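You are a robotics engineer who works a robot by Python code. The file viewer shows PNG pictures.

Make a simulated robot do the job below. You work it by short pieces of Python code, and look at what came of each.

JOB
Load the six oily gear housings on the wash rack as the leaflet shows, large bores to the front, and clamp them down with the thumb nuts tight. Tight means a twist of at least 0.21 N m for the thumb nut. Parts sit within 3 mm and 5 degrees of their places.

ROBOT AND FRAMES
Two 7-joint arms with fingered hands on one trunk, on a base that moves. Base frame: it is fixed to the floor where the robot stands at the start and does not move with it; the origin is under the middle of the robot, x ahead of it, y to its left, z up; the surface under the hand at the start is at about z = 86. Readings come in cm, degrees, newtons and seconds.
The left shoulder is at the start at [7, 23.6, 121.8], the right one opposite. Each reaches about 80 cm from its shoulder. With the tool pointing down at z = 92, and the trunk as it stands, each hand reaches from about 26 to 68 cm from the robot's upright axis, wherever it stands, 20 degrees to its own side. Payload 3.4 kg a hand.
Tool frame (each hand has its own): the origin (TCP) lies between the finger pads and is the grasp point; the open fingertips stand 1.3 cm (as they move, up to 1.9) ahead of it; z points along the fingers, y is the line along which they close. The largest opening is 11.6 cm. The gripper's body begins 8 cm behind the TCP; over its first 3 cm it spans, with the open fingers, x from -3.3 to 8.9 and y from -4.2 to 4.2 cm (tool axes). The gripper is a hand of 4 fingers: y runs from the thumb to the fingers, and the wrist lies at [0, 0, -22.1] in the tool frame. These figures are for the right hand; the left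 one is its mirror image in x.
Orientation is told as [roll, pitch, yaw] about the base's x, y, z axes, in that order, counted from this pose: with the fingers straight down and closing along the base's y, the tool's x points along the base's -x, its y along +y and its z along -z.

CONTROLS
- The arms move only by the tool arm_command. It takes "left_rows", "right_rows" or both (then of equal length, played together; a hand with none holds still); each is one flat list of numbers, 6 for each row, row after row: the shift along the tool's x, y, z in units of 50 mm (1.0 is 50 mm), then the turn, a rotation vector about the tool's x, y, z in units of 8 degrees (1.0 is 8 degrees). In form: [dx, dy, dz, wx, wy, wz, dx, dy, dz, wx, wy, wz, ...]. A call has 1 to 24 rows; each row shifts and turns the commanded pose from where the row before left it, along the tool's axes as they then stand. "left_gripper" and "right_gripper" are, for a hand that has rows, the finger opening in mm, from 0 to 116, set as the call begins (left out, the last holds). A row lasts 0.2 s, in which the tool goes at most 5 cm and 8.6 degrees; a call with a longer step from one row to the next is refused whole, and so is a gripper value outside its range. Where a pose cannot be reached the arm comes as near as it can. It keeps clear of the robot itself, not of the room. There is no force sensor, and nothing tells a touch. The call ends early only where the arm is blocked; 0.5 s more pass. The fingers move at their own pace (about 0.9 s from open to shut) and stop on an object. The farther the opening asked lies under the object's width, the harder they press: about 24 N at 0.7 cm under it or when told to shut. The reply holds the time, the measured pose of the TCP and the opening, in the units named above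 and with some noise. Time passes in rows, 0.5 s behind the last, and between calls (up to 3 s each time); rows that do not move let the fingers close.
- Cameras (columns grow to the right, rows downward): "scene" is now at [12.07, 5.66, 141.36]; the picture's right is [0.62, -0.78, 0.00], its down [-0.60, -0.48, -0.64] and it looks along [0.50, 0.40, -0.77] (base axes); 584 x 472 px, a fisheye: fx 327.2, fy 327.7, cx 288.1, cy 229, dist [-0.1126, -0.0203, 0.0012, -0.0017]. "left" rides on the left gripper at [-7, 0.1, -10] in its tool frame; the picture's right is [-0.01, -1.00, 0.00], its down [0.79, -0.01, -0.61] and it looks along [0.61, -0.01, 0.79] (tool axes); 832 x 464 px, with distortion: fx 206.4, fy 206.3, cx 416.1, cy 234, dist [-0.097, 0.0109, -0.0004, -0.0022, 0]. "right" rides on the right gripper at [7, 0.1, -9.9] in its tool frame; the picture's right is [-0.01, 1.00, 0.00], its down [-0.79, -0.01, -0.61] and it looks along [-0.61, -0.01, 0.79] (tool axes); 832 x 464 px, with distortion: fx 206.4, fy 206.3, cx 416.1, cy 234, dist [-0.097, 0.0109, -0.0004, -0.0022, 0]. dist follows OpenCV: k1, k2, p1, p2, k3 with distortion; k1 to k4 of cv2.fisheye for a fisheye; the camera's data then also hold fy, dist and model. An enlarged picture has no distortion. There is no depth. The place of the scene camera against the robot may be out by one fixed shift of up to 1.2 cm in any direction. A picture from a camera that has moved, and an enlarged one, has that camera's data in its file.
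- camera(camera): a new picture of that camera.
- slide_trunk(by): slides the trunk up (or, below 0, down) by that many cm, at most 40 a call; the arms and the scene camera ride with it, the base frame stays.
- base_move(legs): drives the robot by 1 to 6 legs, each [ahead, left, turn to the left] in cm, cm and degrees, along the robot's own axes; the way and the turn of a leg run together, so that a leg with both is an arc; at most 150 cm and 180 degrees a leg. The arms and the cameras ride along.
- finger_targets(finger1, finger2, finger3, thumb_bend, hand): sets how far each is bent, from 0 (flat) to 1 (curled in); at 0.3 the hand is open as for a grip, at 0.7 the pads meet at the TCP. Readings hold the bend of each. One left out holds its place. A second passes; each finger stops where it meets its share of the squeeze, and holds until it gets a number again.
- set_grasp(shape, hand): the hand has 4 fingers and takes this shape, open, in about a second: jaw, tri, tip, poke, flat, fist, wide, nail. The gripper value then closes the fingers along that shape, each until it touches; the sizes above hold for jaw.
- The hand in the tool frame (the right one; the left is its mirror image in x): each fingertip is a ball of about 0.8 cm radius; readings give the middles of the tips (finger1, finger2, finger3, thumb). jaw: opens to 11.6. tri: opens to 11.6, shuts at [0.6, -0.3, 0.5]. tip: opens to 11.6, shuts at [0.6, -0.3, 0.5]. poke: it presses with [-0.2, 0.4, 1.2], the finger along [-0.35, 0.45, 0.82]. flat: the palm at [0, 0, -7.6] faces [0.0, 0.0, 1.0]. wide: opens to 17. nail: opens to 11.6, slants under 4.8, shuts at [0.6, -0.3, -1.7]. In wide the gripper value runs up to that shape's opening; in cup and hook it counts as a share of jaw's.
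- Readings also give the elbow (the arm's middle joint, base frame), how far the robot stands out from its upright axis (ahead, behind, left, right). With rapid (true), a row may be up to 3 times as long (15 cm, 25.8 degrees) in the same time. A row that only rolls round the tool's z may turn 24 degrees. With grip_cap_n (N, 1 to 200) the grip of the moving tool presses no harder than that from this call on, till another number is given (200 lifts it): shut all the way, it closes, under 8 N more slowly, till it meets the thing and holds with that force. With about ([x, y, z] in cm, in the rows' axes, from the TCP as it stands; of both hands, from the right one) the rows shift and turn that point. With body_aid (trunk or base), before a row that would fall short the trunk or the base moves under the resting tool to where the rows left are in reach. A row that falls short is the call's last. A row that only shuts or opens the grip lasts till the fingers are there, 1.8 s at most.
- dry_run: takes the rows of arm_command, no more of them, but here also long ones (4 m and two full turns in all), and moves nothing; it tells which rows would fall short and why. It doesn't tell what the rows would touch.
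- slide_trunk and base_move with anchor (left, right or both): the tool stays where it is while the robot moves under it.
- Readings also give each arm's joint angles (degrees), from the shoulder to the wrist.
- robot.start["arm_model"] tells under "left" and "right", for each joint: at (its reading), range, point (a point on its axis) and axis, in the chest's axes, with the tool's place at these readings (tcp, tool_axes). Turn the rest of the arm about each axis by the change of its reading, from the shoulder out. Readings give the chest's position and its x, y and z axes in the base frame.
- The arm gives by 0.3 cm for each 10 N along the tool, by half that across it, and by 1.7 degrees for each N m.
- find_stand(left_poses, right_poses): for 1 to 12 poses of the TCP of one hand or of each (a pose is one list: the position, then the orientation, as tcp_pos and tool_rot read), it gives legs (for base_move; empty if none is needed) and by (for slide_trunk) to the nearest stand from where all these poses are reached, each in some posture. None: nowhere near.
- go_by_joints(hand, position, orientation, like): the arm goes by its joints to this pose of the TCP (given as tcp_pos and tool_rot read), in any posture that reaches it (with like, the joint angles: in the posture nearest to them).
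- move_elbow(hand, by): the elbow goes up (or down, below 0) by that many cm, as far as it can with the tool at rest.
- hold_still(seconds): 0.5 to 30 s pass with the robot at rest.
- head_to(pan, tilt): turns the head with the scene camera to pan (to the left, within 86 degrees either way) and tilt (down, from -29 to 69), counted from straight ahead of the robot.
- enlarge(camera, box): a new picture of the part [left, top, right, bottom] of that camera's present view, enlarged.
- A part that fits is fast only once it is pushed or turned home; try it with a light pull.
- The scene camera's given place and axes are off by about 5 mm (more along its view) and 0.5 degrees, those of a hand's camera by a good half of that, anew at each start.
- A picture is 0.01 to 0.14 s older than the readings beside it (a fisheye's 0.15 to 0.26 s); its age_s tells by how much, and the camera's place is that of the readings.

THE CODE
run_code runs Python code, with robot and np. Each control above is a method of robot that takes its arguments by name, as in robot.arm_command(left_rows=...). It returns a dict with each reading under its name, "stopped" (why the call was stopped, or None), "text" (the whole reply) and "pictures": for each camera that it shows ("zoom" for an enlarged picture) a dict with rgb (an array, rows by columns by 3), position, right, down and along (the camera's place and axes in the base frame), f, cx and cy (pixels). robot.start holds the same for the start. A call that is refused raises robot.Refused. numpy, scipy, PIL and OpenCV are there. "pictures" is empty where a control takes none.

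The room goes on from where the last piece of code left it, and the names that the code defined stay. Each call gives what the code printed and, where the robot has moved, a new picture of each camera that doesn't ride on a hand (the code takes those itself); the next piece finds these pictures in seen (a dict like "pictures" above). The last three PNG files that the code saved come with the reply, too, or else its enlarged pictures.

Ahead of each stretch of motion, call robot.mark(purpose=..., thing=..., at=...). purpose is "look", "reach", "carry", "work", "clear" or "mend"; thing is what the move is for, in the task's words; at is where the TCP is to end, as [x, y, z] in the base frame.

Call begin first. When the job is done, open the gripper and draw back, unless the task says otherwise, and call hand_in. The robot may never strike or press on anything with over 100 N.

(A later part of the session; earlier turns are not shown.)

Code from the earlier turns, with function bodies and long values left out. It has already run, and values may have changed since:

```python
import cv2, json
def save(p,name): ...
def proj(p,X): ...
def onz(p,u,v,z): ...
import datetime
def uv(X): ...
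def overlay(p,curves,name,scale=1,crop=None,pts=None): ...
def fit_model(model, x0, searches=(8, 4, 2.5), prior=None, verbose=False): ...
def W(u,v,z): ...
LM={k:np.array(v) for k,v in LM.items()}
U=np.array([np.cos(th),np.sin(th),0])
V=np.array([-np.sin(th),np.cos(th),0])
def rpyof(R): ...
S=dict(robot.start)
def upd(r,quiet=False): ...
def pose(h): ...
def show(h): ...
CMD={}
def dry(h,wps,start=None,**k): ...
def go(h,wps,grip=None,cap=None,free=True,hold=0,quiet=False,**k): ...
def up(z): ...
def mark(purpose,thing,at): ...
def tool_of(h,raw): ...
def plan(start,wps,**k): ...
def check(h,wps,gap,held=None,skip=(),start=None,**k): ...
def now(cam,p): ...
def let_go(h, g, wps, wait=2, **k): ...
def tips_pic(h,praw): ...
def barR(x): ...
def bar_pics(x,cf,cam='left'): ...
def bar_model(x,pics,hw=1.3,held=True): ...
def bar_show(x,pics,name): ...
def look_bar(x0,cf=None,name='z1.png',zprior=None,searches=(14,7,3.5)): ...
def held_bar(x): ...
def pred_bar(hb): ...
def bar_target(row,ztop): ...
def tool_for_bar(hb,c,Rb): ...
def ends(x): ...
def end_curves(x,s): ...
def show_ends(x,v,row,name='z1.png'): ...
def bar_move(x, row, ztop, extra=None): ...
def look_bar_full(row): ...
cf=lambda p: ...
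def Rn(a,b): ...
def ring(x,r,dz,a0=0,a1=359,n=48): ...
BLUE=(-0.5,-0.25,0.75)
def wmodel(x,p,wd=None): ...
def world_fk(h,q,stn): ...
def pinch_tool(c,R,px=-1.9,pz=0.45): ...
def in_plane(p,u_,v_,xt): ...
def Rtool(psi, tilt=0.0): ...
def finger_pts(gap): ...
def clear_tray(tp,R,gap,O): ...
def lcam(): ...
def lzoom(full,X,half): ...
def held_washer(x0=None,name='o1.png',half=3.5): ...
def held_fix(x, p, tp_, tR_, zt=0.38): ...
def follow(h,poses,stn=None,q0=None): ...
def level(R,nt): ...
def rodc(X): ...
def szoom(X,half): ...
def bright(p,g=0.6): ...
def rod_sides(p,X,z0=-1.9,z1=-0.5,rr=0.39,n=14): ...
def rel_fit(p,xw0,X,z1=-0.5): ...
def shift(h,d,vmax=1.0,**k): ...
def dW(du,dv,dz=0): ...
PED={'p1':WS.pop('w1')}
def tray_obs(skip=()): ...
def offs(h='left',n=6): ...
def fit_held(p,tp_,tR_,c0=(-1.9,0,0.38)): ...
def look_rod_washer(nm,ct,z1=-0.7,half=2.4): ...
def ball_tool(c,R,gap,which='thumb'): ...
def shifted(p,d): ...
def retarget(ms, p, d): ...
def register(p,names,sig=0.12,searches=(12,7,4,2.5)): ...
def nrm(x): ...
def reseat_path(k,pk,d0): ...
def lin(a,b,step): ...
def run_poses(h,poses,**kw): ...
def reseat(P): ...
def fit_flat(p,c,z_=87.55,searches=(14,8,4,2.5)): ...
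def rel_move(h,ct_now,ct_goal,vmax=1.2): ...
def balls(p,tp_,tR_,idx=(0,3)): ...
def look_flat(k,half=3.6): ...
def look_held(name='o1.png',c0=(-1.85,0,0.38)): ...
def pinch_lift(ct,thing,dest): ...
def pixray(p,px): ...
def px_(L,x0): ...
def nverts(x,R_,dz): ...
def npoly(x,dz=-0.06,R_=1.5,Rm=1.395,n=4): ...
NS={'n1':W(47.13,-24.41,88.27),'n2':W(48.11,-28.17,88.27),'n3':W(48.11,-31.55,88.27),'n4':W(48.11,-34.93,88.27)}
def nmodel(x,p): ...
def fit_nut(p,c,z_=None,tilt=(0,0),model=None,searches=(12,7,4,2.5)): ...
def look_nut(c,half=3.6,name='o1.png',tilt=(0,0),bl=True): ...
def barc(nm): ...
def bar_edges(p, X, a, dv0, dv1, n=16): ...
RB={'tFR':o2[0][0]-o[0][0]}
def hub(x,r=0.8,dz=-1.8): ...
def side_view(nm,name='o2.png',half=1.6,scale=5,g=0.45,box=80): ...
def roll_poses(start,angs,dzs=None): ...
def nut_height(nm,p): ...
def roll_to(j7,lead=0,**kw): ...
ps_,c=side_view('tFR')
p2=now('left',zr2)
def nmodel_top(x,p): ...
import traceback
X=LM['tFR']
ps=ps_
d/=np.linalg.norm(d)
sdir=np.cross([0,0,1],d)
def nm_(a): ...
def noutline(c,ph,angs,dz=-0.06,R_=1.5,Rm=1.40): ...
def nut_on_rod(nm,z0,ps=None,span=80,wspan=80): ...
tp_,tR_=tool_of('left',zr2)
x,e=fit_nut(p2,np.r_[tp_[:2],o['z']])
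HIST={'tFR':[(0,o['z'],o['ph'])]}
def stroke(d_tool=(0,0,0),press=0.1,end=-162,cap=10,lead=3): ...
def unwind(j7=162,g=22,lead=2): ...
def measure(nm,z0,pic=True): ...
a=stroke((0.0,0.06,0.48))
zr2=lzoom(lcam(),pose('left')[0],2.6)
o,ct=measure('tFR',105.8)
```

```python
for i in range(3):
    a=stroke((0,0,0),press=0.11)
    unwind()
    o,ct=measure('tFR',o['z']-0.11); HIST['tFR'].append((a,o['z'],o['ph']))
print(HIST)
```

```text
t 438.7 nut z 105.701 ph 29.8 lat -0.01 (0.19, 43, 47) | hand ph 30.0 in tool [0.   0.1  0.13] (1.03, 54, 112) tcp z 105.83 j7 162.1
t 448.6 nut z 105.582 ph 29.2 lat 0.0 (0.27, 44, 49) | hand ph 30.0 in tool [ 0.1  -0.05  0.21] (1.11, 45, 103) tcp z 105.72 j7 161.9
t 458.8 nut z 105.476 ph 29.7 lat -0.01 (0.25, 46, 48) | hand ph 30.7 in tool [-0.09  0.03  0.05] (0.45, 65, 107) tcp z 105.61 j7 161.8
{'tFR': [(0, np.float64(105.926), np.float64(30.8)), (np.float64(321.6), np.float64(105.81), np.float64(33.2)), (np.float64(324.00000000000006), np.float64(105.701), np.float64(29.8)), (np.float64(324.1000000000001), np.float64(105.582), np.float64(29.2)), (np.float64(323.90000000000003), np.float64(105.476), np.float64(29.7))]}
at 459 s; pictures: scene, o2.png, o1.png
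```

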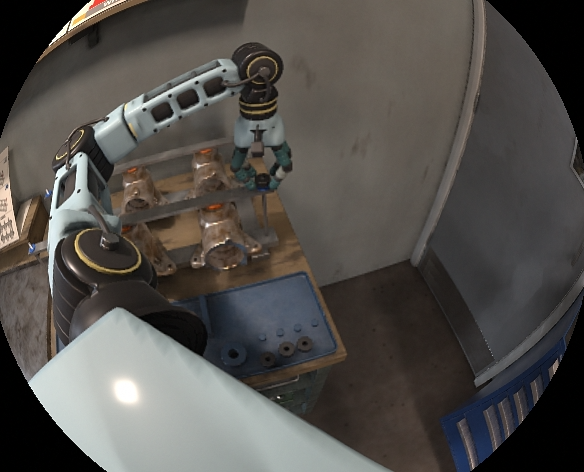

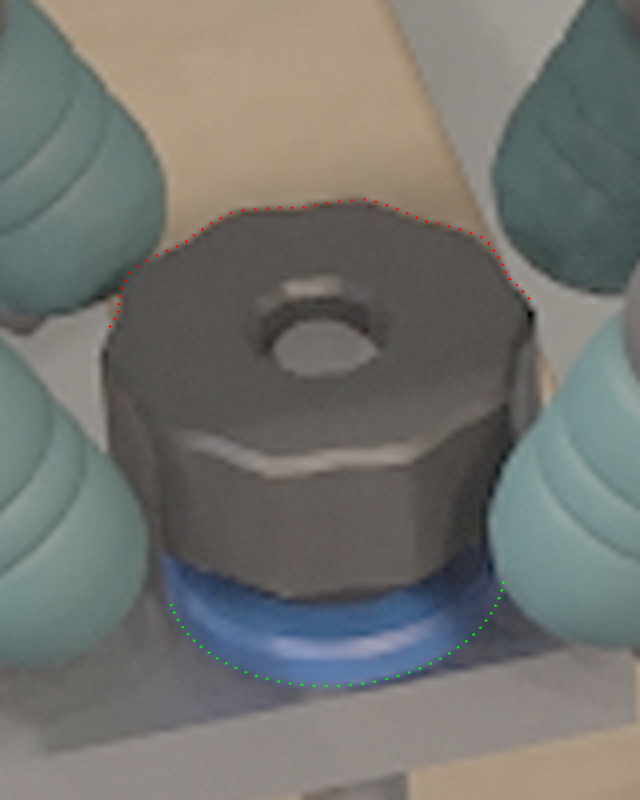

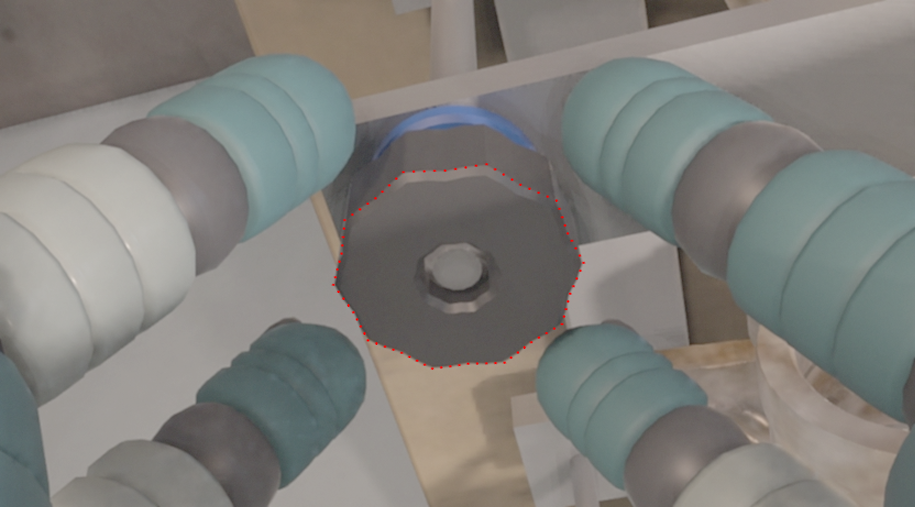

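```python
def far_end(nm,name):
    p=szoom(LM[nm]-up(1.5),2.5); q=proj(p,LM[nm]-up(1.0)).ravel()
    c=(int(q[0])-70,int(q[1])-70,int(q[0])+70,int(q[1])+70)
    overlay(bright(p,0.6),rodc(LM[nm]),name,scale=4,crop=c); return p
pFL0=far_end('tFL','o3.png')
a=stroke((0,0,0),press=0.11)
unwind()
o,ct=measure('tFR',o['z']-0.11); HIST['tFR'].append((a,o['z'],o['ph']))
pFL1=far_end('tFL','o1.png')
```

```text
t 468.8 nut z 105.433 ph 3.6 lat 0.03 (0.18, 43, 45) | hand ph 4.7 in tool [-0.11 -0.02 -0.06] (0.93, 58, 104) tcp z 105.5 j7 162.0
at 469 s; pictures: scene, o3.png, o2.png, o1.png
```

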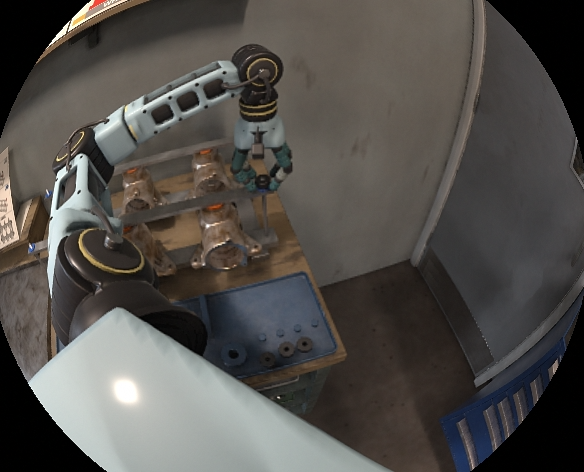

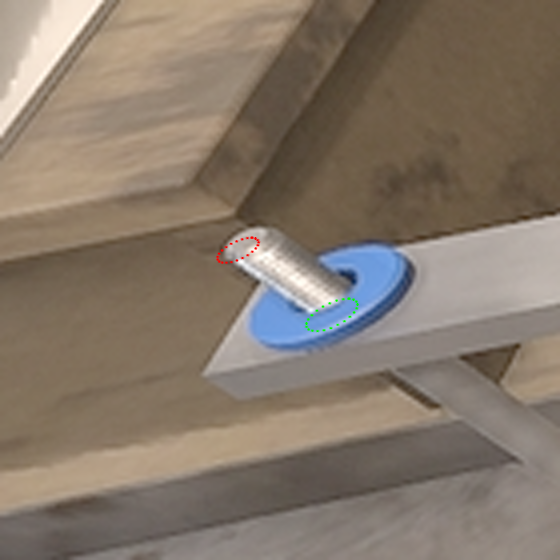

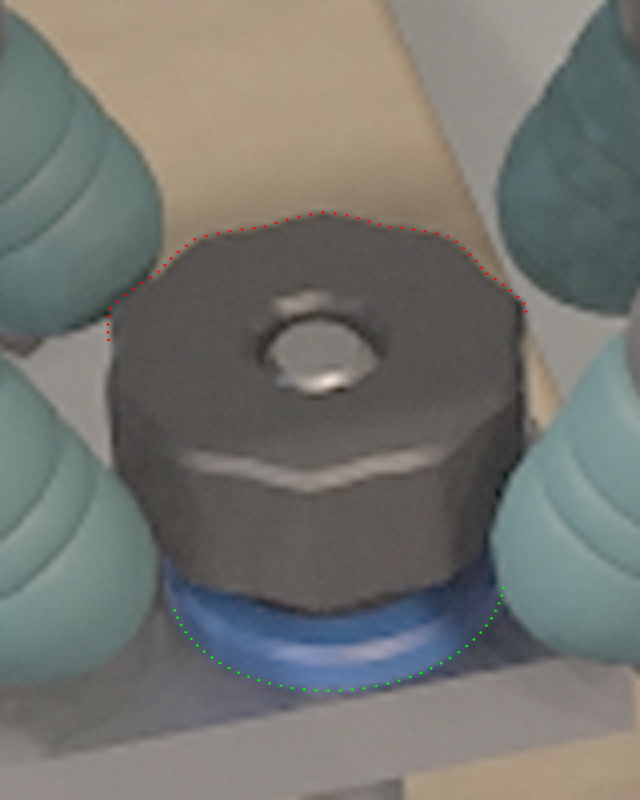

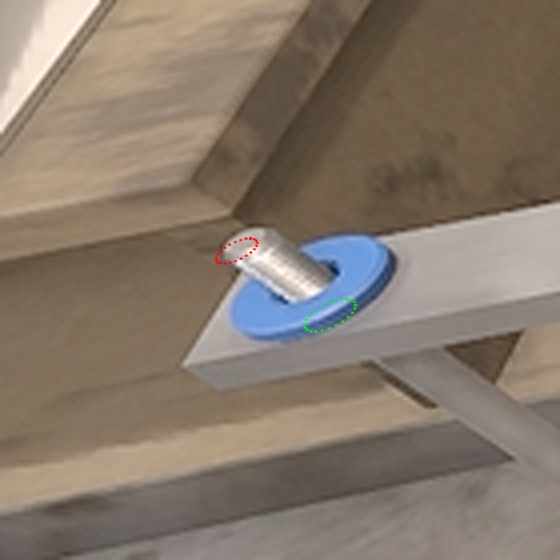

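```python
def washer_lift(p,nm):
    # washer height against the rod tip in one scene picture
    X=LM[nm]
    def m1(a): 
        c=X+dW(a[0],0,a[1]); return [(p,np.array([c+np.array([0.33*np.cos(t),0.33*np.sin(t),-0.03]) for t in np.linspace(0,2*np.pi,24)]),dict(minstr=1.0))]
    return None
def wfit(p,nm,z0):
    X=LM[nm]
    o=fit_model(lambda a:wmodel(np.r_[X[:2]+dW(a[0],0)[:2],a[1],0,0],p),[0,z0],searches=(8,5,2.5)); return o
# register the two pictures on the fixed background (rod tip, riser)
g0=cv2.cvtColor(pFL0['rgb'],cv2.COLOR_RGB2GRAY).astype(np.float32); g1=cv2.cvtColor(pFL1['rgb'],cv2.COLOR_RGB2GRAY).astype(np.float32)
def patch_shift(g0,g1,q,r,s=10):
    x,y=int(q[0]),int(q[1]); t=g0[y-r:y+r+1,x-r:x+r+1]; im=g1[y-r-s:y+r+s+1,x-r-s:x+r+s+1]
    m=cv2.matchTemplate(im,t,cv2.TM_CCOEFF_NORMED); j,i=np.unravel_index(m.argmax(),m.shape)
    f=lambda a,b,c:0.5*(a-c)/(a-2*b+c)
    return np.array([i-s+f(*m[j,i-1:i+2]),j-s+f(*m[j-1:j+2,i])]),m.max()
def lift_between(pa,pb,nm,sg=1):
    g0=cv2.cvtColor(pa['rgb'],cv2.COLOR_RGB2GRAY).astype(np.float32); g1=cv2.cvtColor(pb['rgb'],cv2.COLOR_RGB2GRAY).astype(np.float32)
    X=LM[nm]
    st,_=patch_shift(g0,g1,proj(pa,X).ravel(),6)
    sb,_=patch_shift(g0,g1,proj(pa,X+dW(-1.3,1.75*sg,-2.3)).ravel(),9)
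    e=(proj(pa,X-up(1))-proj(pa,X-up(2))).ravel()
    return round(((sb-st)@e)/(e@e),3),np.round(st,1),np.round(sb,1)
print(lift_between(pFL0,pFL1,'tFL'))
mark('mend','thumb nut',CMD['left'][0])
run_poses('left',roll_poses(CMD['left'],roll_to(-2)))
p_,R_=CMD['left']
ps=[(p_,R_)]*4; ps+=roll_poses(ps[-1],roll_to(162))
run_poses('left',ps,left_gripper=0,grip_cap_n=10)
pFL2=far_end('tFL','o1.png'); print(lift_between(pFL0,pFL2,'tFL')); show('left')
```

```text
(np.float64(0.378), array([1.6, 1.2]), array([-3.3, -1. ]))
(np.float64(0.018), array([1.4, 0.8]), array([1.4, 0.4]))
left t 474.8 uvz [ 73.63 -31.46 105.37] rot rel [  0.3   0.  165.6] gap 0.0 q [ 47  83 -35 110 -90 102 162] elbow [ 69.   -1.9 120.7] stand [ 18.48 -15.52 -61.5  122.55]
at 475 s; pictures: scene, o1.png
```

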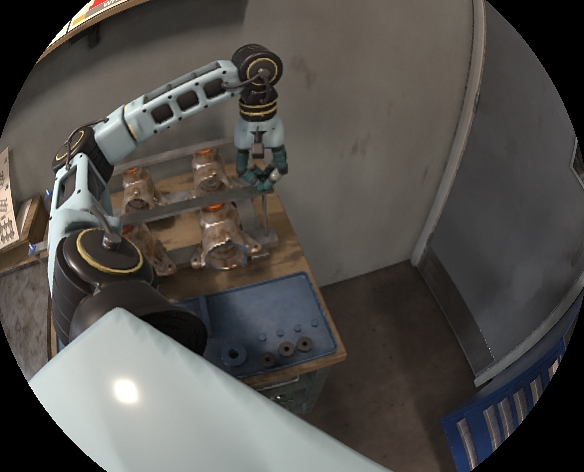

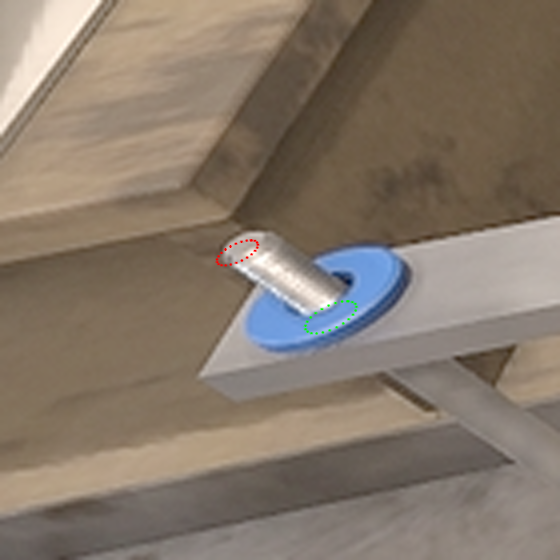

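```python
r=robot.camera(camera='left'); upd(r); show('left'); print(S['left_fingertips'], np.round(uv(CMD['left'][0]),2))
print(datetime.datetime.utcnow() if hasattr(datetime,'datetime') else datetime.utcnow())
R=Rtool(0,0); tp=NS['n3']+up(0.08)-dW(0,0.12)
p0,R0_=CMD['left']
st0=(p0+up(2.4),R0_)
wps=[(W(63,-32,107),Rtool(110,0)),(W(54,-32,99),Rtool(50,0)),(tp+up(2.6),R)]
ps=plan(st0,wps); Q=follow('left',[st0]+ps); print(len(ps)); print(np.round(Q[::2]))
check('left',wps,2.0,start=st0)
```

```text
left t 474.8 uvz [ 73.63 -31.46 105.37] rot rel [  0.3   0.  165.6] gap 0.0 q [ 47  83 -35 110 -90 102 162] elbow [ 69.   -1.9 120.7] stand [ 18.48 -15.52 -61.5  122.55]
[[-1.94, 0.67, 0.44], [1.91, 0.71, 0.41], [1.87, -0.64, 0.35], [-1.9, -0.49, 0.37]] [ 73.74 -31.84 105.5 ]
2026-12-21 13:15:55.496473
24
[[  51.   80.  -34.  107.  -91.  109.  161.    0.]
 [  51.   80.  -34.  110.  -90.  108.  157.    0.]
 [  50.   81.  -34.  116.  -88.  107.  147.    0.]
 [  50.   81.  -34.  122.  -87.  107.  138.    0.]
 [  49.   80.  -34.  127.  -86.  107.  129.    0.]
 [  48.   79.  -35.  131.  -87.  105.  118.    0.]
 [  46.   77.  -37.  135.  -90.  102.  107.    0.]
 [  44.   75.  -40.  138.  -94.  101.   97.    0.]
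 [  42.   72.  -44.  141.  -98.  100.   86.    0.]
 [  40.   70.  -48.  142. -104.   99.   74.    0.]
 [  39.   67.  -53.  143. -110.   97.   62.    0.]
 [  37.   64.  -58.  143. -116.   96.   50.    0.]
 [  37.   63.  -61.  143. -119.   95.   44.    0.]]
24 rows; near: {'rodFR': (1.3, [70, -32, 108])}
at 475 s; pictures: none, as the robot has not moved
```

```python
mark('clear','thumb nut',p0+up(2.4))
let_go('left',19,[(p0+up(2.4),R0_)],wait=2)
o=nut_on_rod('tFR',105.45); print({k:v for k,v in o.items() if k not in('curves','p')}); HIST['tFR'].append((-164,o['z'],o['ph']))
tp=NS['n3']+up(0.08)-dW(0,0.2)
wps=[(W(63,-32,107),Rtool(110,0)),(W(54,-32.5,98),Rtool(45,0)),(tp+up(2.6),R)]
r=dry('left',wps)
if 'every row' in r['text']:
    mark('reach','thumb nut',tp)
    go('left',wps)
    x,ct,p=look_nut(NS['n3'],half=4.5)
```

```text
left t 476.9 uvz [ 73.85 -31.65 107.71] rot rel [  0.3   0.1 165.6] gap 2.01 q [ 50  81 -34 109 -90 107 162] elbow [ 69.2  -2.8 120.9] stand [ 18.48 -15.51 -61.5  122.55]
{'z': np.float64(105.442), 'lat': np.float64(0.02), 'ph': np.float64(13.2), 'err': (0.23, 35, 36), 'w': (array([0.07, 0.11]), (0.09, 40, 40))}
dry: every row is in reach
left fingertips at the last pose, as now bent (base frame): [[57.3, -10.6, 90.4], [53.7, -11.9, 90.4], [55.0, -15.3, 90.4], [58.5, -13.9, 90.4]]
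NOTE ["left joints allow a turn about the tool's z of: [220.0, -140.0]"]
24 rows; meas-cmd uvz [-0.05  0.17 -0.05] rot [-0.1 -0.3  0.3]
left t 482.2 uvz [ 48.06 -31.58  90.9 ] rot rel [-0.1 -0.3  0.3] gap 1.98 q [  38   62  -62  144 -119   96   46] elbow [ 67.9  -8.3 111.2] stand [ 18.48 -15.51 -61.5  122.27]
nut [ 48.04 -31.62  88.27] phase 4.1 (0.95, 26, 50) in tool [0.05 0.01 2.58] [[-1.96, 1.85, 0.53], [1.86, 1.77, 0.43], [1.85, -1.86, 0.55], [-1.89, -1.75, 0.48]]
at 482 s; pictures: scene, o1.png
```

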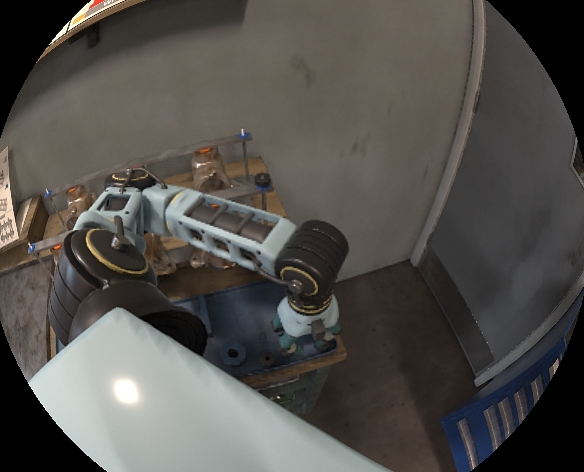

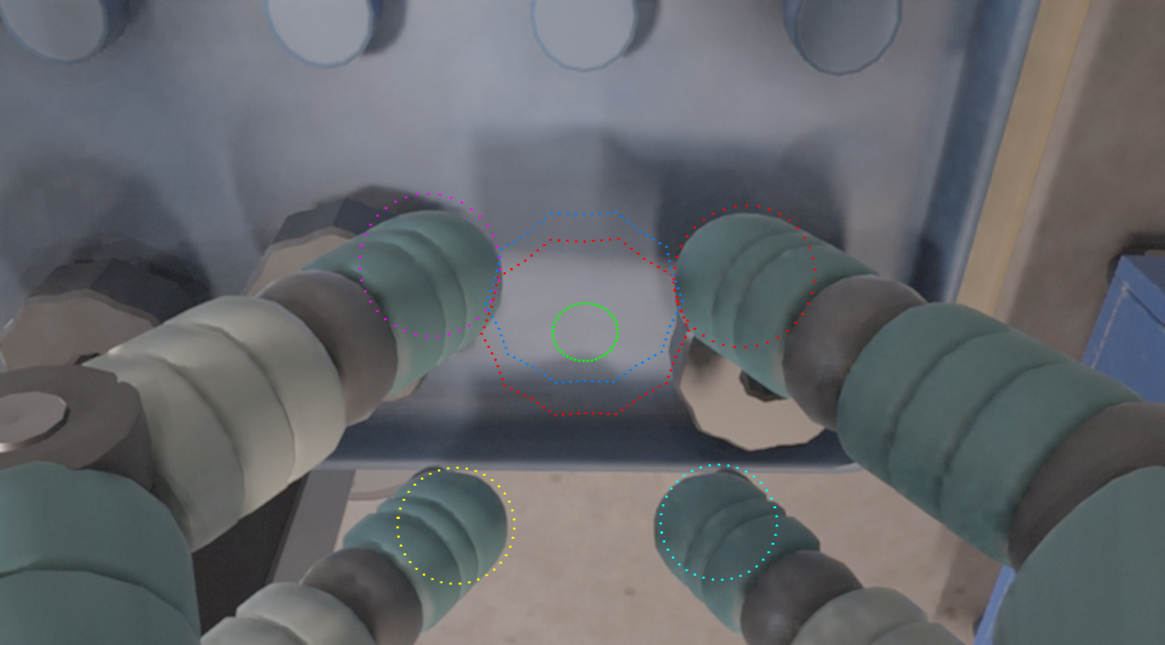

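```python
ps=plan((p0+up(2.4),R0_),wps)
print(np.round([np.r_[uv(q),rpyof(R_)[2]-20.4] for q,R_ in ps[-10:]],1))
zr=lzoom(lcam(),W(47.5,-31,88.5),7.5); p=now('left',zr); save(bright(p,0.55),'o1.png')
ps_=szoom(W(48.5,-30,88),4.5); overlay(bright(ps_,0.6),[],'o2.png',scale=1.8)
```

```text
[[ 56.  -32.4 100.   59.6]
 [ 55.  -32.4  99.   52. ]
 [ 53.9 -32.5  97.9  44.4]
 [ 52.9 -32.4  96.7  36.8]
 [ 51.9 -32.2  95.5  29.2]
 [ 50.9 -32.1  94.3  21.6]
 [ 49.9 -32.   93.1  14. ]
 [ 49.  -31.9  92.    6.9]
 [ 48.4 -31.8  91.3   2.1]
 [ 48.1 -31.8  90.9  -0. ]]
at 482 s; pictures: o1.png, o2.png
```

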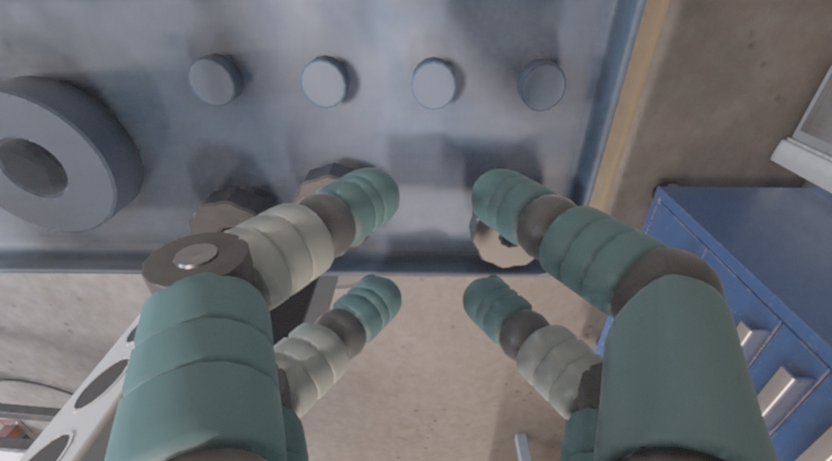

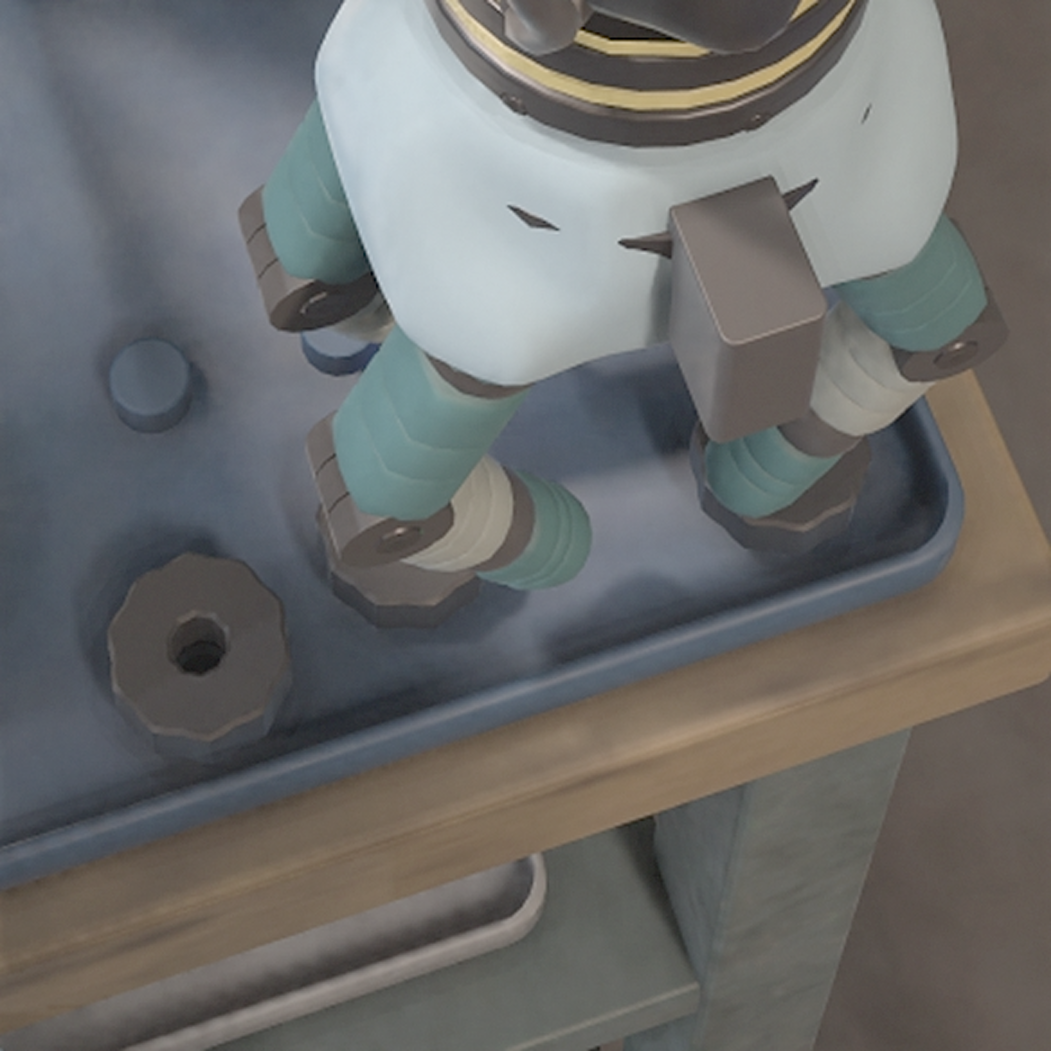

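```python
obs=[(150,378)]
X=onz(ps_,150/1.8,378/1.8,87.3); print(np.round(uv(X),2)); psr=shifted(ps_,PED['p1']-X)
dh=np.mean([PED[k]-onz(p,*q,87.3) for k,q in {'p1':(213,80),'p2':(324,82),'p3':(434,83),'p4':(542,85)}.items()],0); print(np.round(dh,2)); pr_=shifted(p,dh)
for z_ in (86.8,87.0,87.2,87.4,87.6):
    print(z_,'scene',np.round(uv(onz(psr,500/1.8,692/1.8,z_))[:2],2),'hand',np.round(uv(onz(pr_,430,273,z_))[:2],2),'| right rim scene',np.round(uv(onz(psr,935/1.8,425/1.8,z_))[:2],2),'hand',np.round(uv(onz(pr_,612,120,z_))[:2],2))
def far_model(a,p=pr_):
    return [(p,noutline(np.r_[a[0],a[1],88.27],a[2],20.4+np.linspace(110,215,40)),dict(minstr=1.0,closed=False))]
best=None
for ph in (0,9,18,27):
    c0=W(47.3,-34.5,0)
    o=fit_model(far_model,[c0[0],c0[1],ph],searches=(12,7,4,2.5))
    if best is None or o[1][1]-30*o[1][0]>best[1][1]-30*best[1][0]: best=o
print(np.round(uv(np.r_[best[0][:2],88.27]),2),best)
xn=np.r_[best[0][:2],88.27,0,0,best[0][2]]
overlay(bright(pr_,0.55),[npoly(xn)],'o1.png',scale=4,crop=(400,140,640,320))
overlay(bright(psr,0.6),[npoly(xn),npoly(xn,-1.05)],'o2.png',scale=4,crop=(340,190,560,370))
```

```text
[ 52.2  -24.64  87.3 ]
[-0.05 -0.01  0.  ]
86.8 scene [ 45.48 -28.99] hand [ 44.58 -31.55] | right rim scene [ 47.48 -37.49] hand [ 50.97 -37.47]
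87.0 scene [ 45.42 -28.97] hand [ 44.73 -31.54] | right rim scene [ 47.41 -37.43] hand [ 51.02 -37.38]
87.2 scene [ 45.35 -28.94] hand [ 44.88 -31.54] | right rim scene [ 47.34 -37.38] hand [ 51.08 -37.29]
87.4 scene [ 45.29 -28.92] hand [ 45.03 -31.54] | right rim scene [ 47.27 -37.32] hand [ 51.14 -37.2 ]
87.6 scene [ 45.23 -28.9 ] hand [ 45.17 -31.53] | right rim scene [ 47.2  -37.27] hand [ 51.19 -37.12]
[ 47.41 -34.47  88.27] (array([ 56.45, -15.78,  13.14]), (0.23, 39, 40))
at 482 s; pictures: o1.png, o2.png
```

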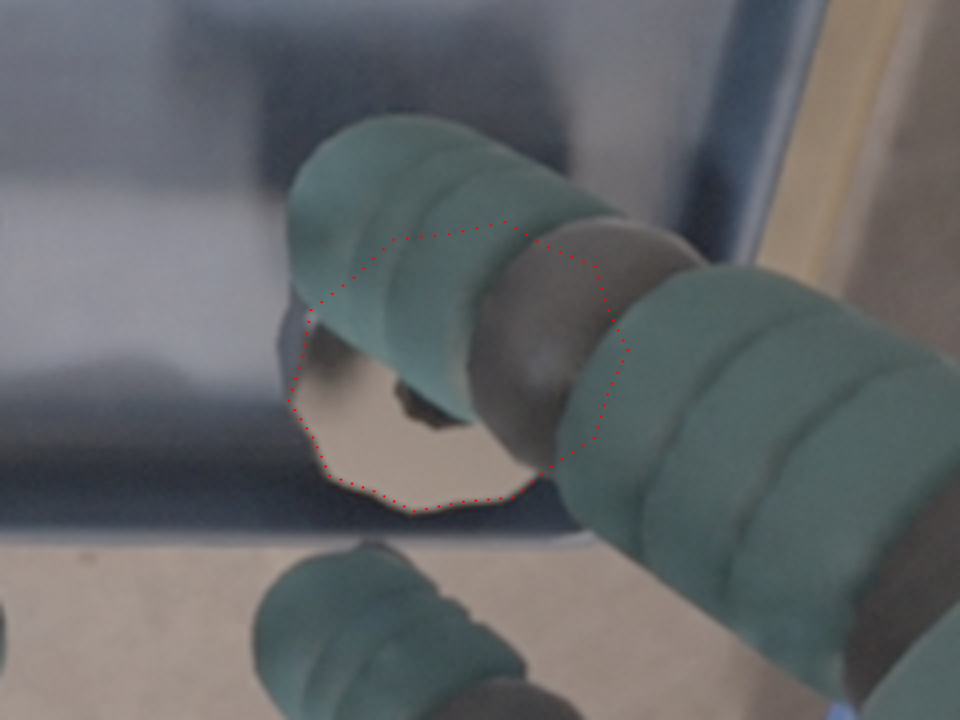

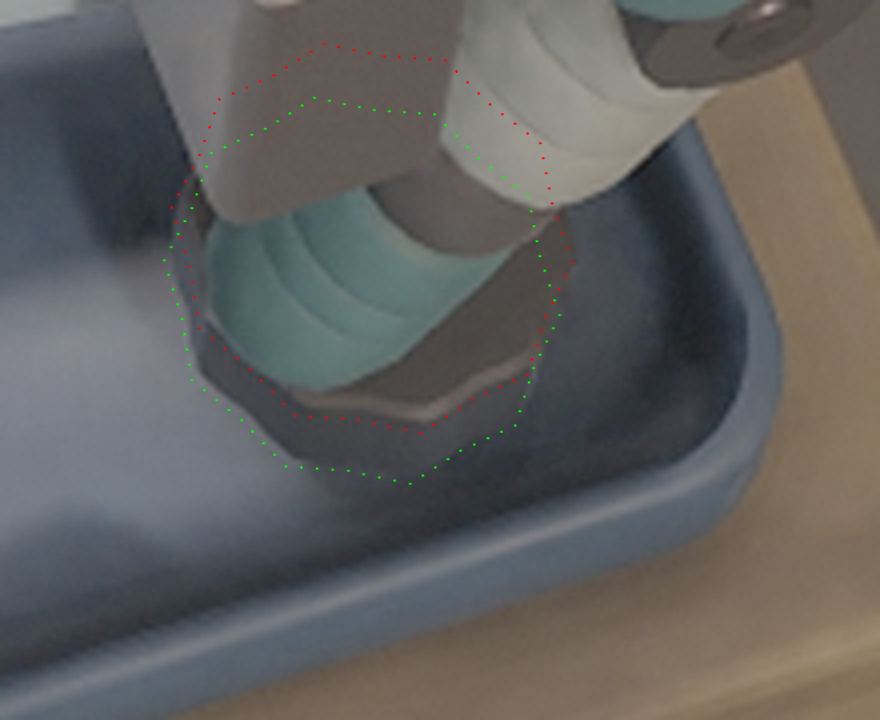

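```python
NS['n3']=W(47.45,-34.49,88.27)
R=Rtool(90,0); tp=W(47.64,-34.32-0.17,88.35)
wps=[(tp+up(2.3),R)]
r=dry('left',wps); assert 'every row' in r['text']
mark('reach','thumb nut',tp)
go('left',wps,grip=16)
x,ct,p=look_nut(NS['n3'],half=4.5)
```

```text
dry: every row is in reach
left fingertips at the last pose, as now bent (base frame): [[54.3, -14.5, 90.1], [55.6, -18.1, 90.1], [59.0, -16.8, 90.1], [57.7, -13.2, 90.1]]
NOTE ["left joints allow a turn about the tool's z of: [310.0, -50.0]"]
14 rows; meas-cmd uvz [ 0.13  0.12 -0.08] rot [0.  0.  0.2]
left t 486.3 uvz [ 47.77 -34.37  90.57] rot rel [ 0.   0.  90.2] gap 1.58 q [  30   52  -52  138 -123  104  131] elbow [ 65.4  -9.9 106.8] stand [ 18.48 -15.51 -61.5  122.27]
nut [ 47.42 -34.56  88.27] phase 13.2 (0.58, 75, 110) in tool [0.14 0.36 2.35] [[-1.9, 1.71, 0.49], [1.85, 1.54, 0.49], [1.96, -1.61, 0.49], [-1.93, -1.62, 0.49]]
at 486 s; pictures: scene, o1.png
```

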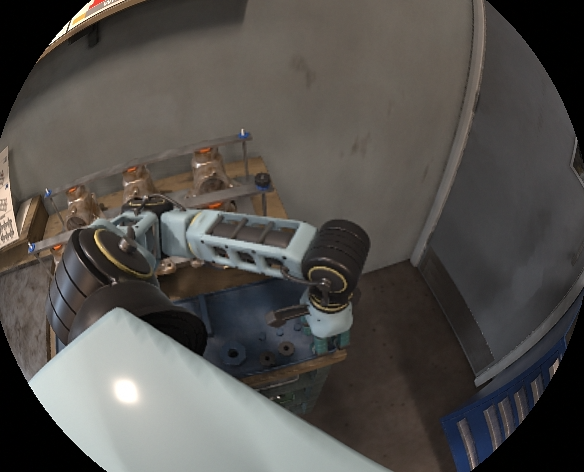

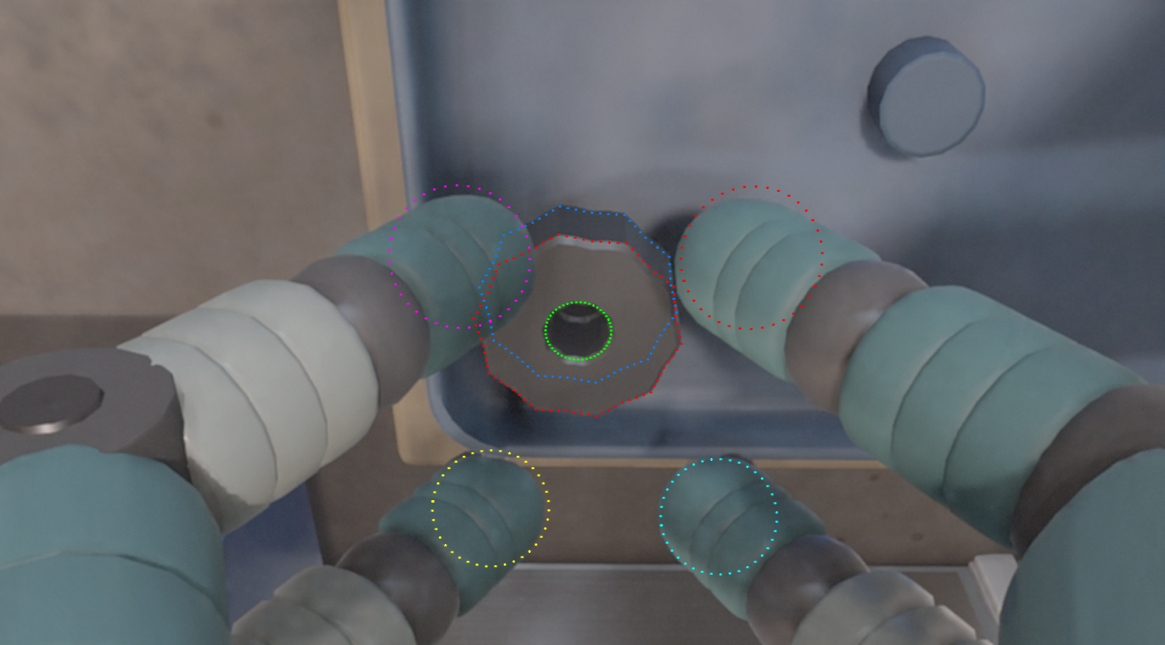

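```python
upd(robot.move_elbow(hand='left',by=8)); show('left')
print(np.round(uv(CMD['left'][0]),2))
x,ct,p=look_nut(NS['n3'],half=4.5)
```

```text
left t 487.7 uvz [ 47.74 -34.4   90.56] rot rel [ 0.   0.1 90.2] gap 1.58 q [  62   59  -84  138 -114   88  140] elbow [ 69.1 -12.3 115. ] stand [ 18.48 -15.51 -61.5  122.42]
[ 47.64 -34.49  90.65]
nut [ 47.44 -34.57  88.27] phase 12.8 (0.72, 67, 111) in tool [0.12 0.33 2.34] [[-1.9, 1.71, 0.49], [1.85, 1.54, 0.49], [1.96, -1.61, 0.49], [-1.93, -1.62, 0.49]]
at 488 s; pictures: scene, o1.png
```

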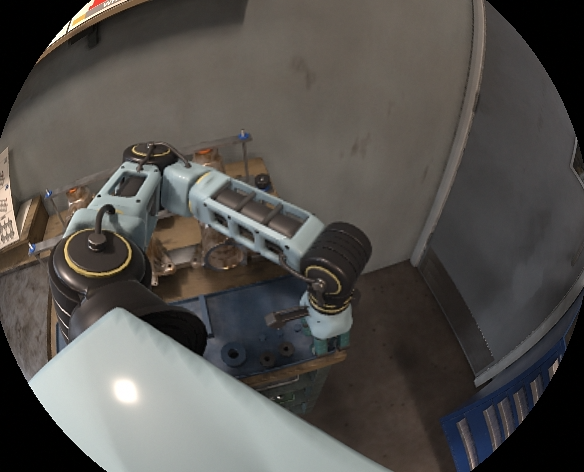

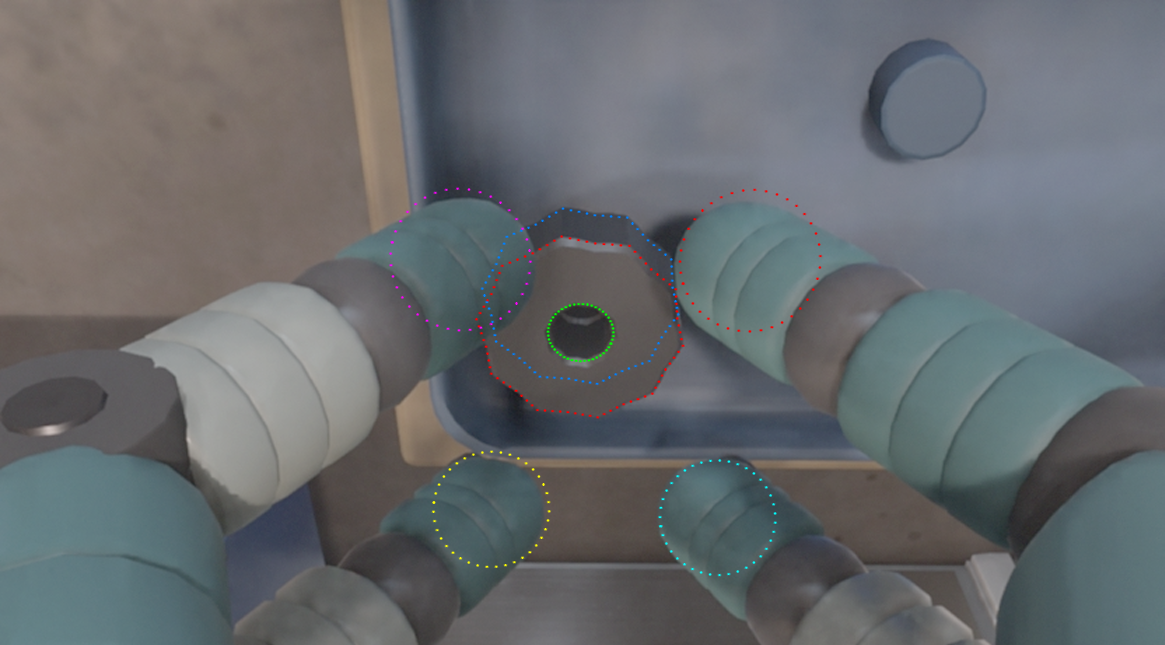

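```python
rel_move('left',ct,[0.12,0.2,0.1],1.0)
x,ct,p=look_nut(NS['n3'])
```

```text
NOTE ["left joints allow a turn about the tool's z of: [320.0, -30.0]"]
3 rows; meas-cmd uvz [0.02 0.02 0.06] rot [-0.1 -0.   0.2]
left t 488.9 uvz [ 47.54 -34.47  88.47] rot rel [ 0.   0.1 90.2] gap 1.58 q [  60   58  -85  136 -116   87  140] elbow [ 68.7 -13.  113.6] stand [ 18.48 -15.51 -61.5  121.84]
nut [ 47.36 -34.61  88.27] phase 12.8 (0.74, 69, 121) in tool [0.05 0.16 0.11] [[-1.96, 1.5, 0.44], [1.89, 1.47, 0.39], [1.96, -1.61, 0.49], [-1.93, -1.62, 0.49]]
at 489 s; pictures: scene, o1.png
```

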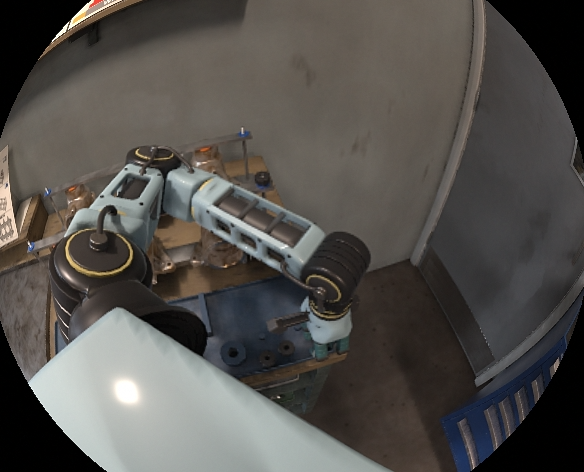

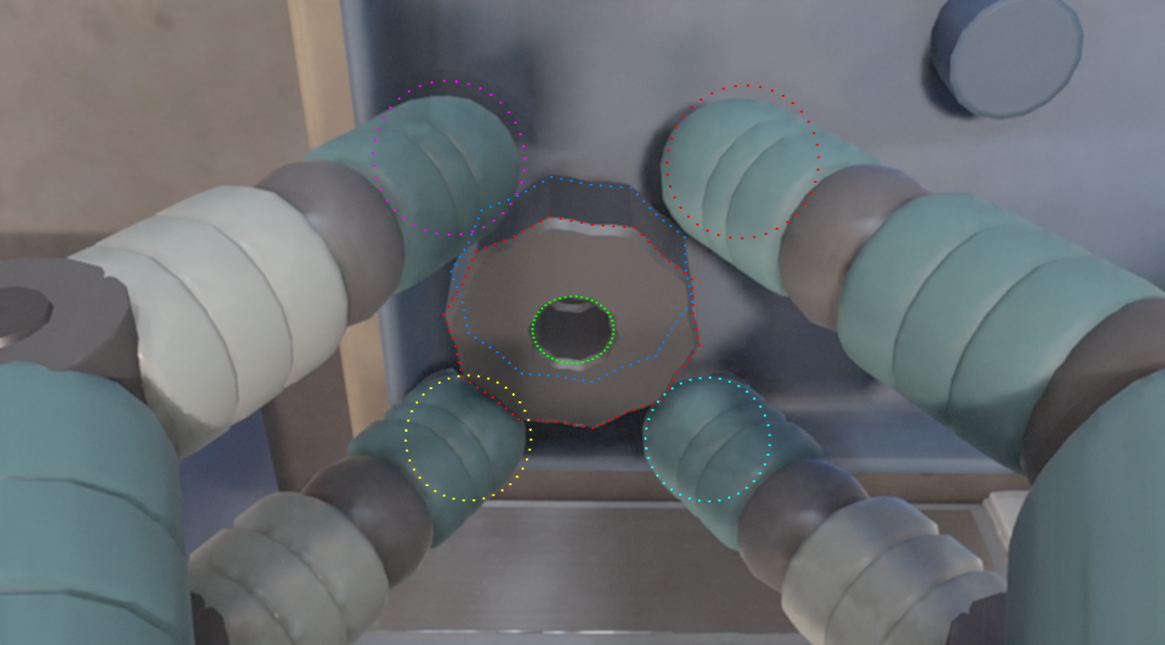

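```python
p_,R_=CMD['left']
run_poses('left',[(p_,R_)]*6,left_gripper=0,grip_cap_n=6)
print(S['time'],S['left_fingertips'],S['left_finger_gap'])
mark('carry','thumb nut',LM['tBR']+up(0.6))
shift('left',up(2.4),0.8)
x,ct2,p=look_nut(pose('left')[0]+pose('left')[1]@np.array([0,0,0.08]),bl=False,half=2.6)
```

```text
490.5 [[-2.0, 0.82, 0.4], [1.87, 0.77, 0.28], [1.95, -0.77, 0.46], [-1.87, -0.45, 0.25]] 0.33
NOTE ["left joints allow a turn about the tool's z of: [310.0, -30.0]"]
4 rows; meas-cmd uvz [ 0.07  0.17 -0.05] rot [0.  0.  0.2]
left t 491.9 uvz [ 47.58 -34.33  90.76] rot rel [ 0.   0.  90.2] gap 0.3 q [  62   59  -83  138 -112   89  140] elbow [ 68.8 -12.9 114.3] stand [ 18.48 -15.51 -61.5  121.83]
nut [ 47.52 -34.46  90.68] phase 5.5 (1.06, 39, 85) in tool [ 0.07  0.11 -0.  ] [[-2.0, 0.82, 0.4], [1.86, 0.79, 0.26], [1.9, -0.71, 0.43], [-1.87, -0.45, 0.25]]
at 492 s; pictures: scene, o1.png
```

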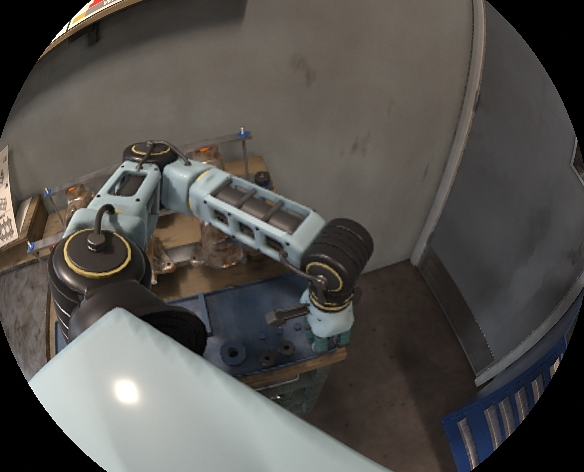

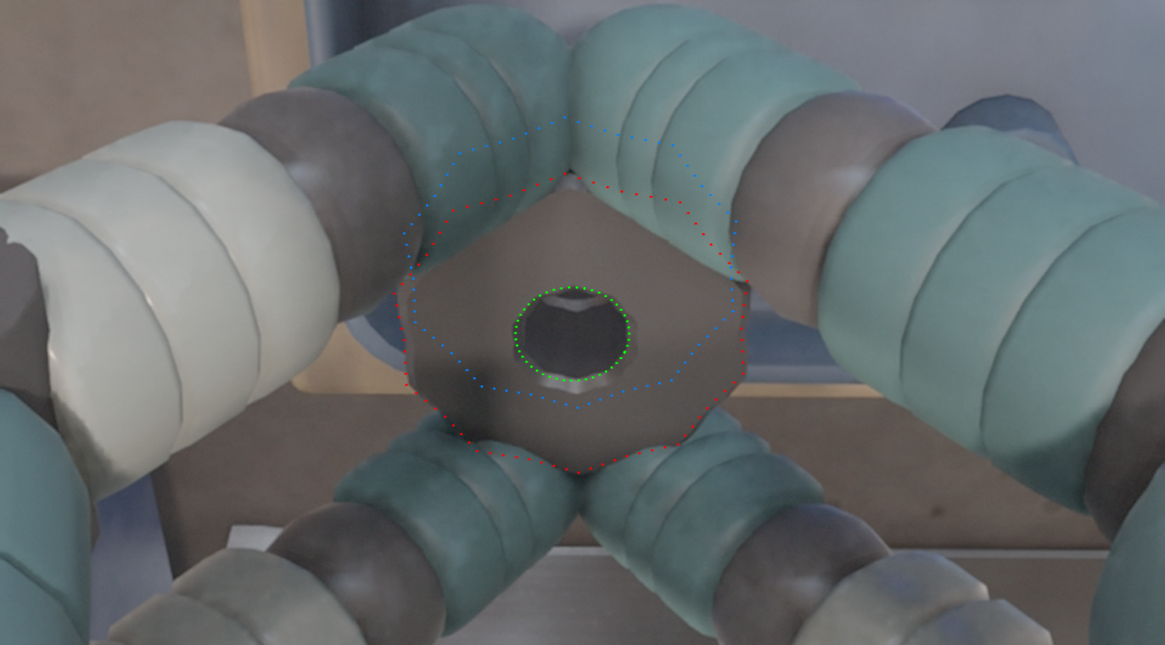

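```python
NS.pop('n3'); RB['tBR']=0.02
cn=np.array([0.05,0.1,0.04])
R=Rtool(80,0); t_=W(93.33,-31.8,105.32+0.55+1.8)-R@cn
wps=[(W(56,-32.5,100),Rtool(88,0)),(W(68,-28.5,108.8),Rtool(85,0)),(t_+up(0.8)+dW(-3,0.3),R),(t_,R,2.0)]
check('left',wps,0.0); r=dry('left',wps); assert 'every row' in r['text']
mark('carry','thumb nut',LM['tBR']+up(0.6))
go('left',wps,acc=1.4)
def align_nut(nm,z0):
    X=LM[nm]
    o=nut_on_rod(nm,z0,span=45,wspan=50)
    ps=o['p']; d=X-np.array(ps['position']); d[2]=0; d/=np.linalg.norm(d); sdir=np.cross([0,0,1],d)
    print({k:v for k,v in o.items() if k not in('curves','p')}, 'sdir',np.round([sdir@U,sdir@V],2))
    q=proj(ps,X+up(0.3)).ravel(); c=(int(q[0])-80,int(q[1])-110,int(q[0])+80,int(q[1])+90)
    overlay(bright(ps,0.45),[],'o2.png',scale=5,crop=c)
    tp_,tR_=pose('left'); sg=1 if uv(X)[1]<0 else -1
    zr=lzoom(lcam(),X+dW(0,1.0*sg,0.5),4.5); p=now('left',zr); tp_,tR_=tool_of('left',zr)
    ob=fit_model(lambda a:bar_edges(p,X,a,2.2,4.5),[0.05,1.3],searches=(14,7,3))
    x,e=fit_nut(p,tp_+tR_@cn)
    print('bar',ob,'rod u',round(uv(X)[0]+ob[0][0]+RB[nm],2),'nut',np.round(uv(x[:3]),2),e,np.round(tR_.T@(x[:3]-tp_),2))
    overlay(bright(p,0.5),[npoly(x),ring(x,0.47,-0.05)]+[m[1] for m in bar_edges(p,X,ob[0],2.2,4.5)],'o1.png',scale=1.3)
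    return o,c
o,c=align_nut('tBR',107.65)
```

```text
15 rows; near: {'rodFR': (2.3, [73, -29, 109]), 'rodBR': (1.7, [93, -32, 108]), 'wallshelf': (3.4, [93, -32, 108])}
dry: every row is in reach
left fingertips at the last pose, as now bent (base frame): [[97.4, 4.9, 107.2], [98.1, 1.1, 107.3], [99.5, 1.4, 107.2], [98.6, 5.1, 107.3]]
NOTE ["left joints allow a turn about the tool's z of: [200.0, -140.0]"]
15 rows; meas-cmd uvz [-0.08  0.37 -0.24] rot [-0.33 -0.15  0.5 ]
left t 496.3 uvz [ 93.36 -31.4  107.47] rot rel [-0.2  0.3 80.5] gap 0.0 q [  88   62  -66   46 -107  105   34] elbow [ 70.1 -12.7 122.4] stand [ 18.48 -15.51 -61.5  121.75]
{'z': np.float64(107.652), 'lat': np.float64(0.18), 'ph': np.float64(29.2), 'err': (0.09, 49, 50), 'w': (array([-0.04,  0.09]), (0.09, 40, 40))} sdir [0.14 0.99]
bar (array([-0.06,  1.3 ]), (0.12, 29, 29)) rod u 93.16 nut [ 93.4  -31.6  107.59] (0.98, 44, 86) [0.05 0.02 0.04]
at 496 s; pictures: scene, o2.png, o1.png
```

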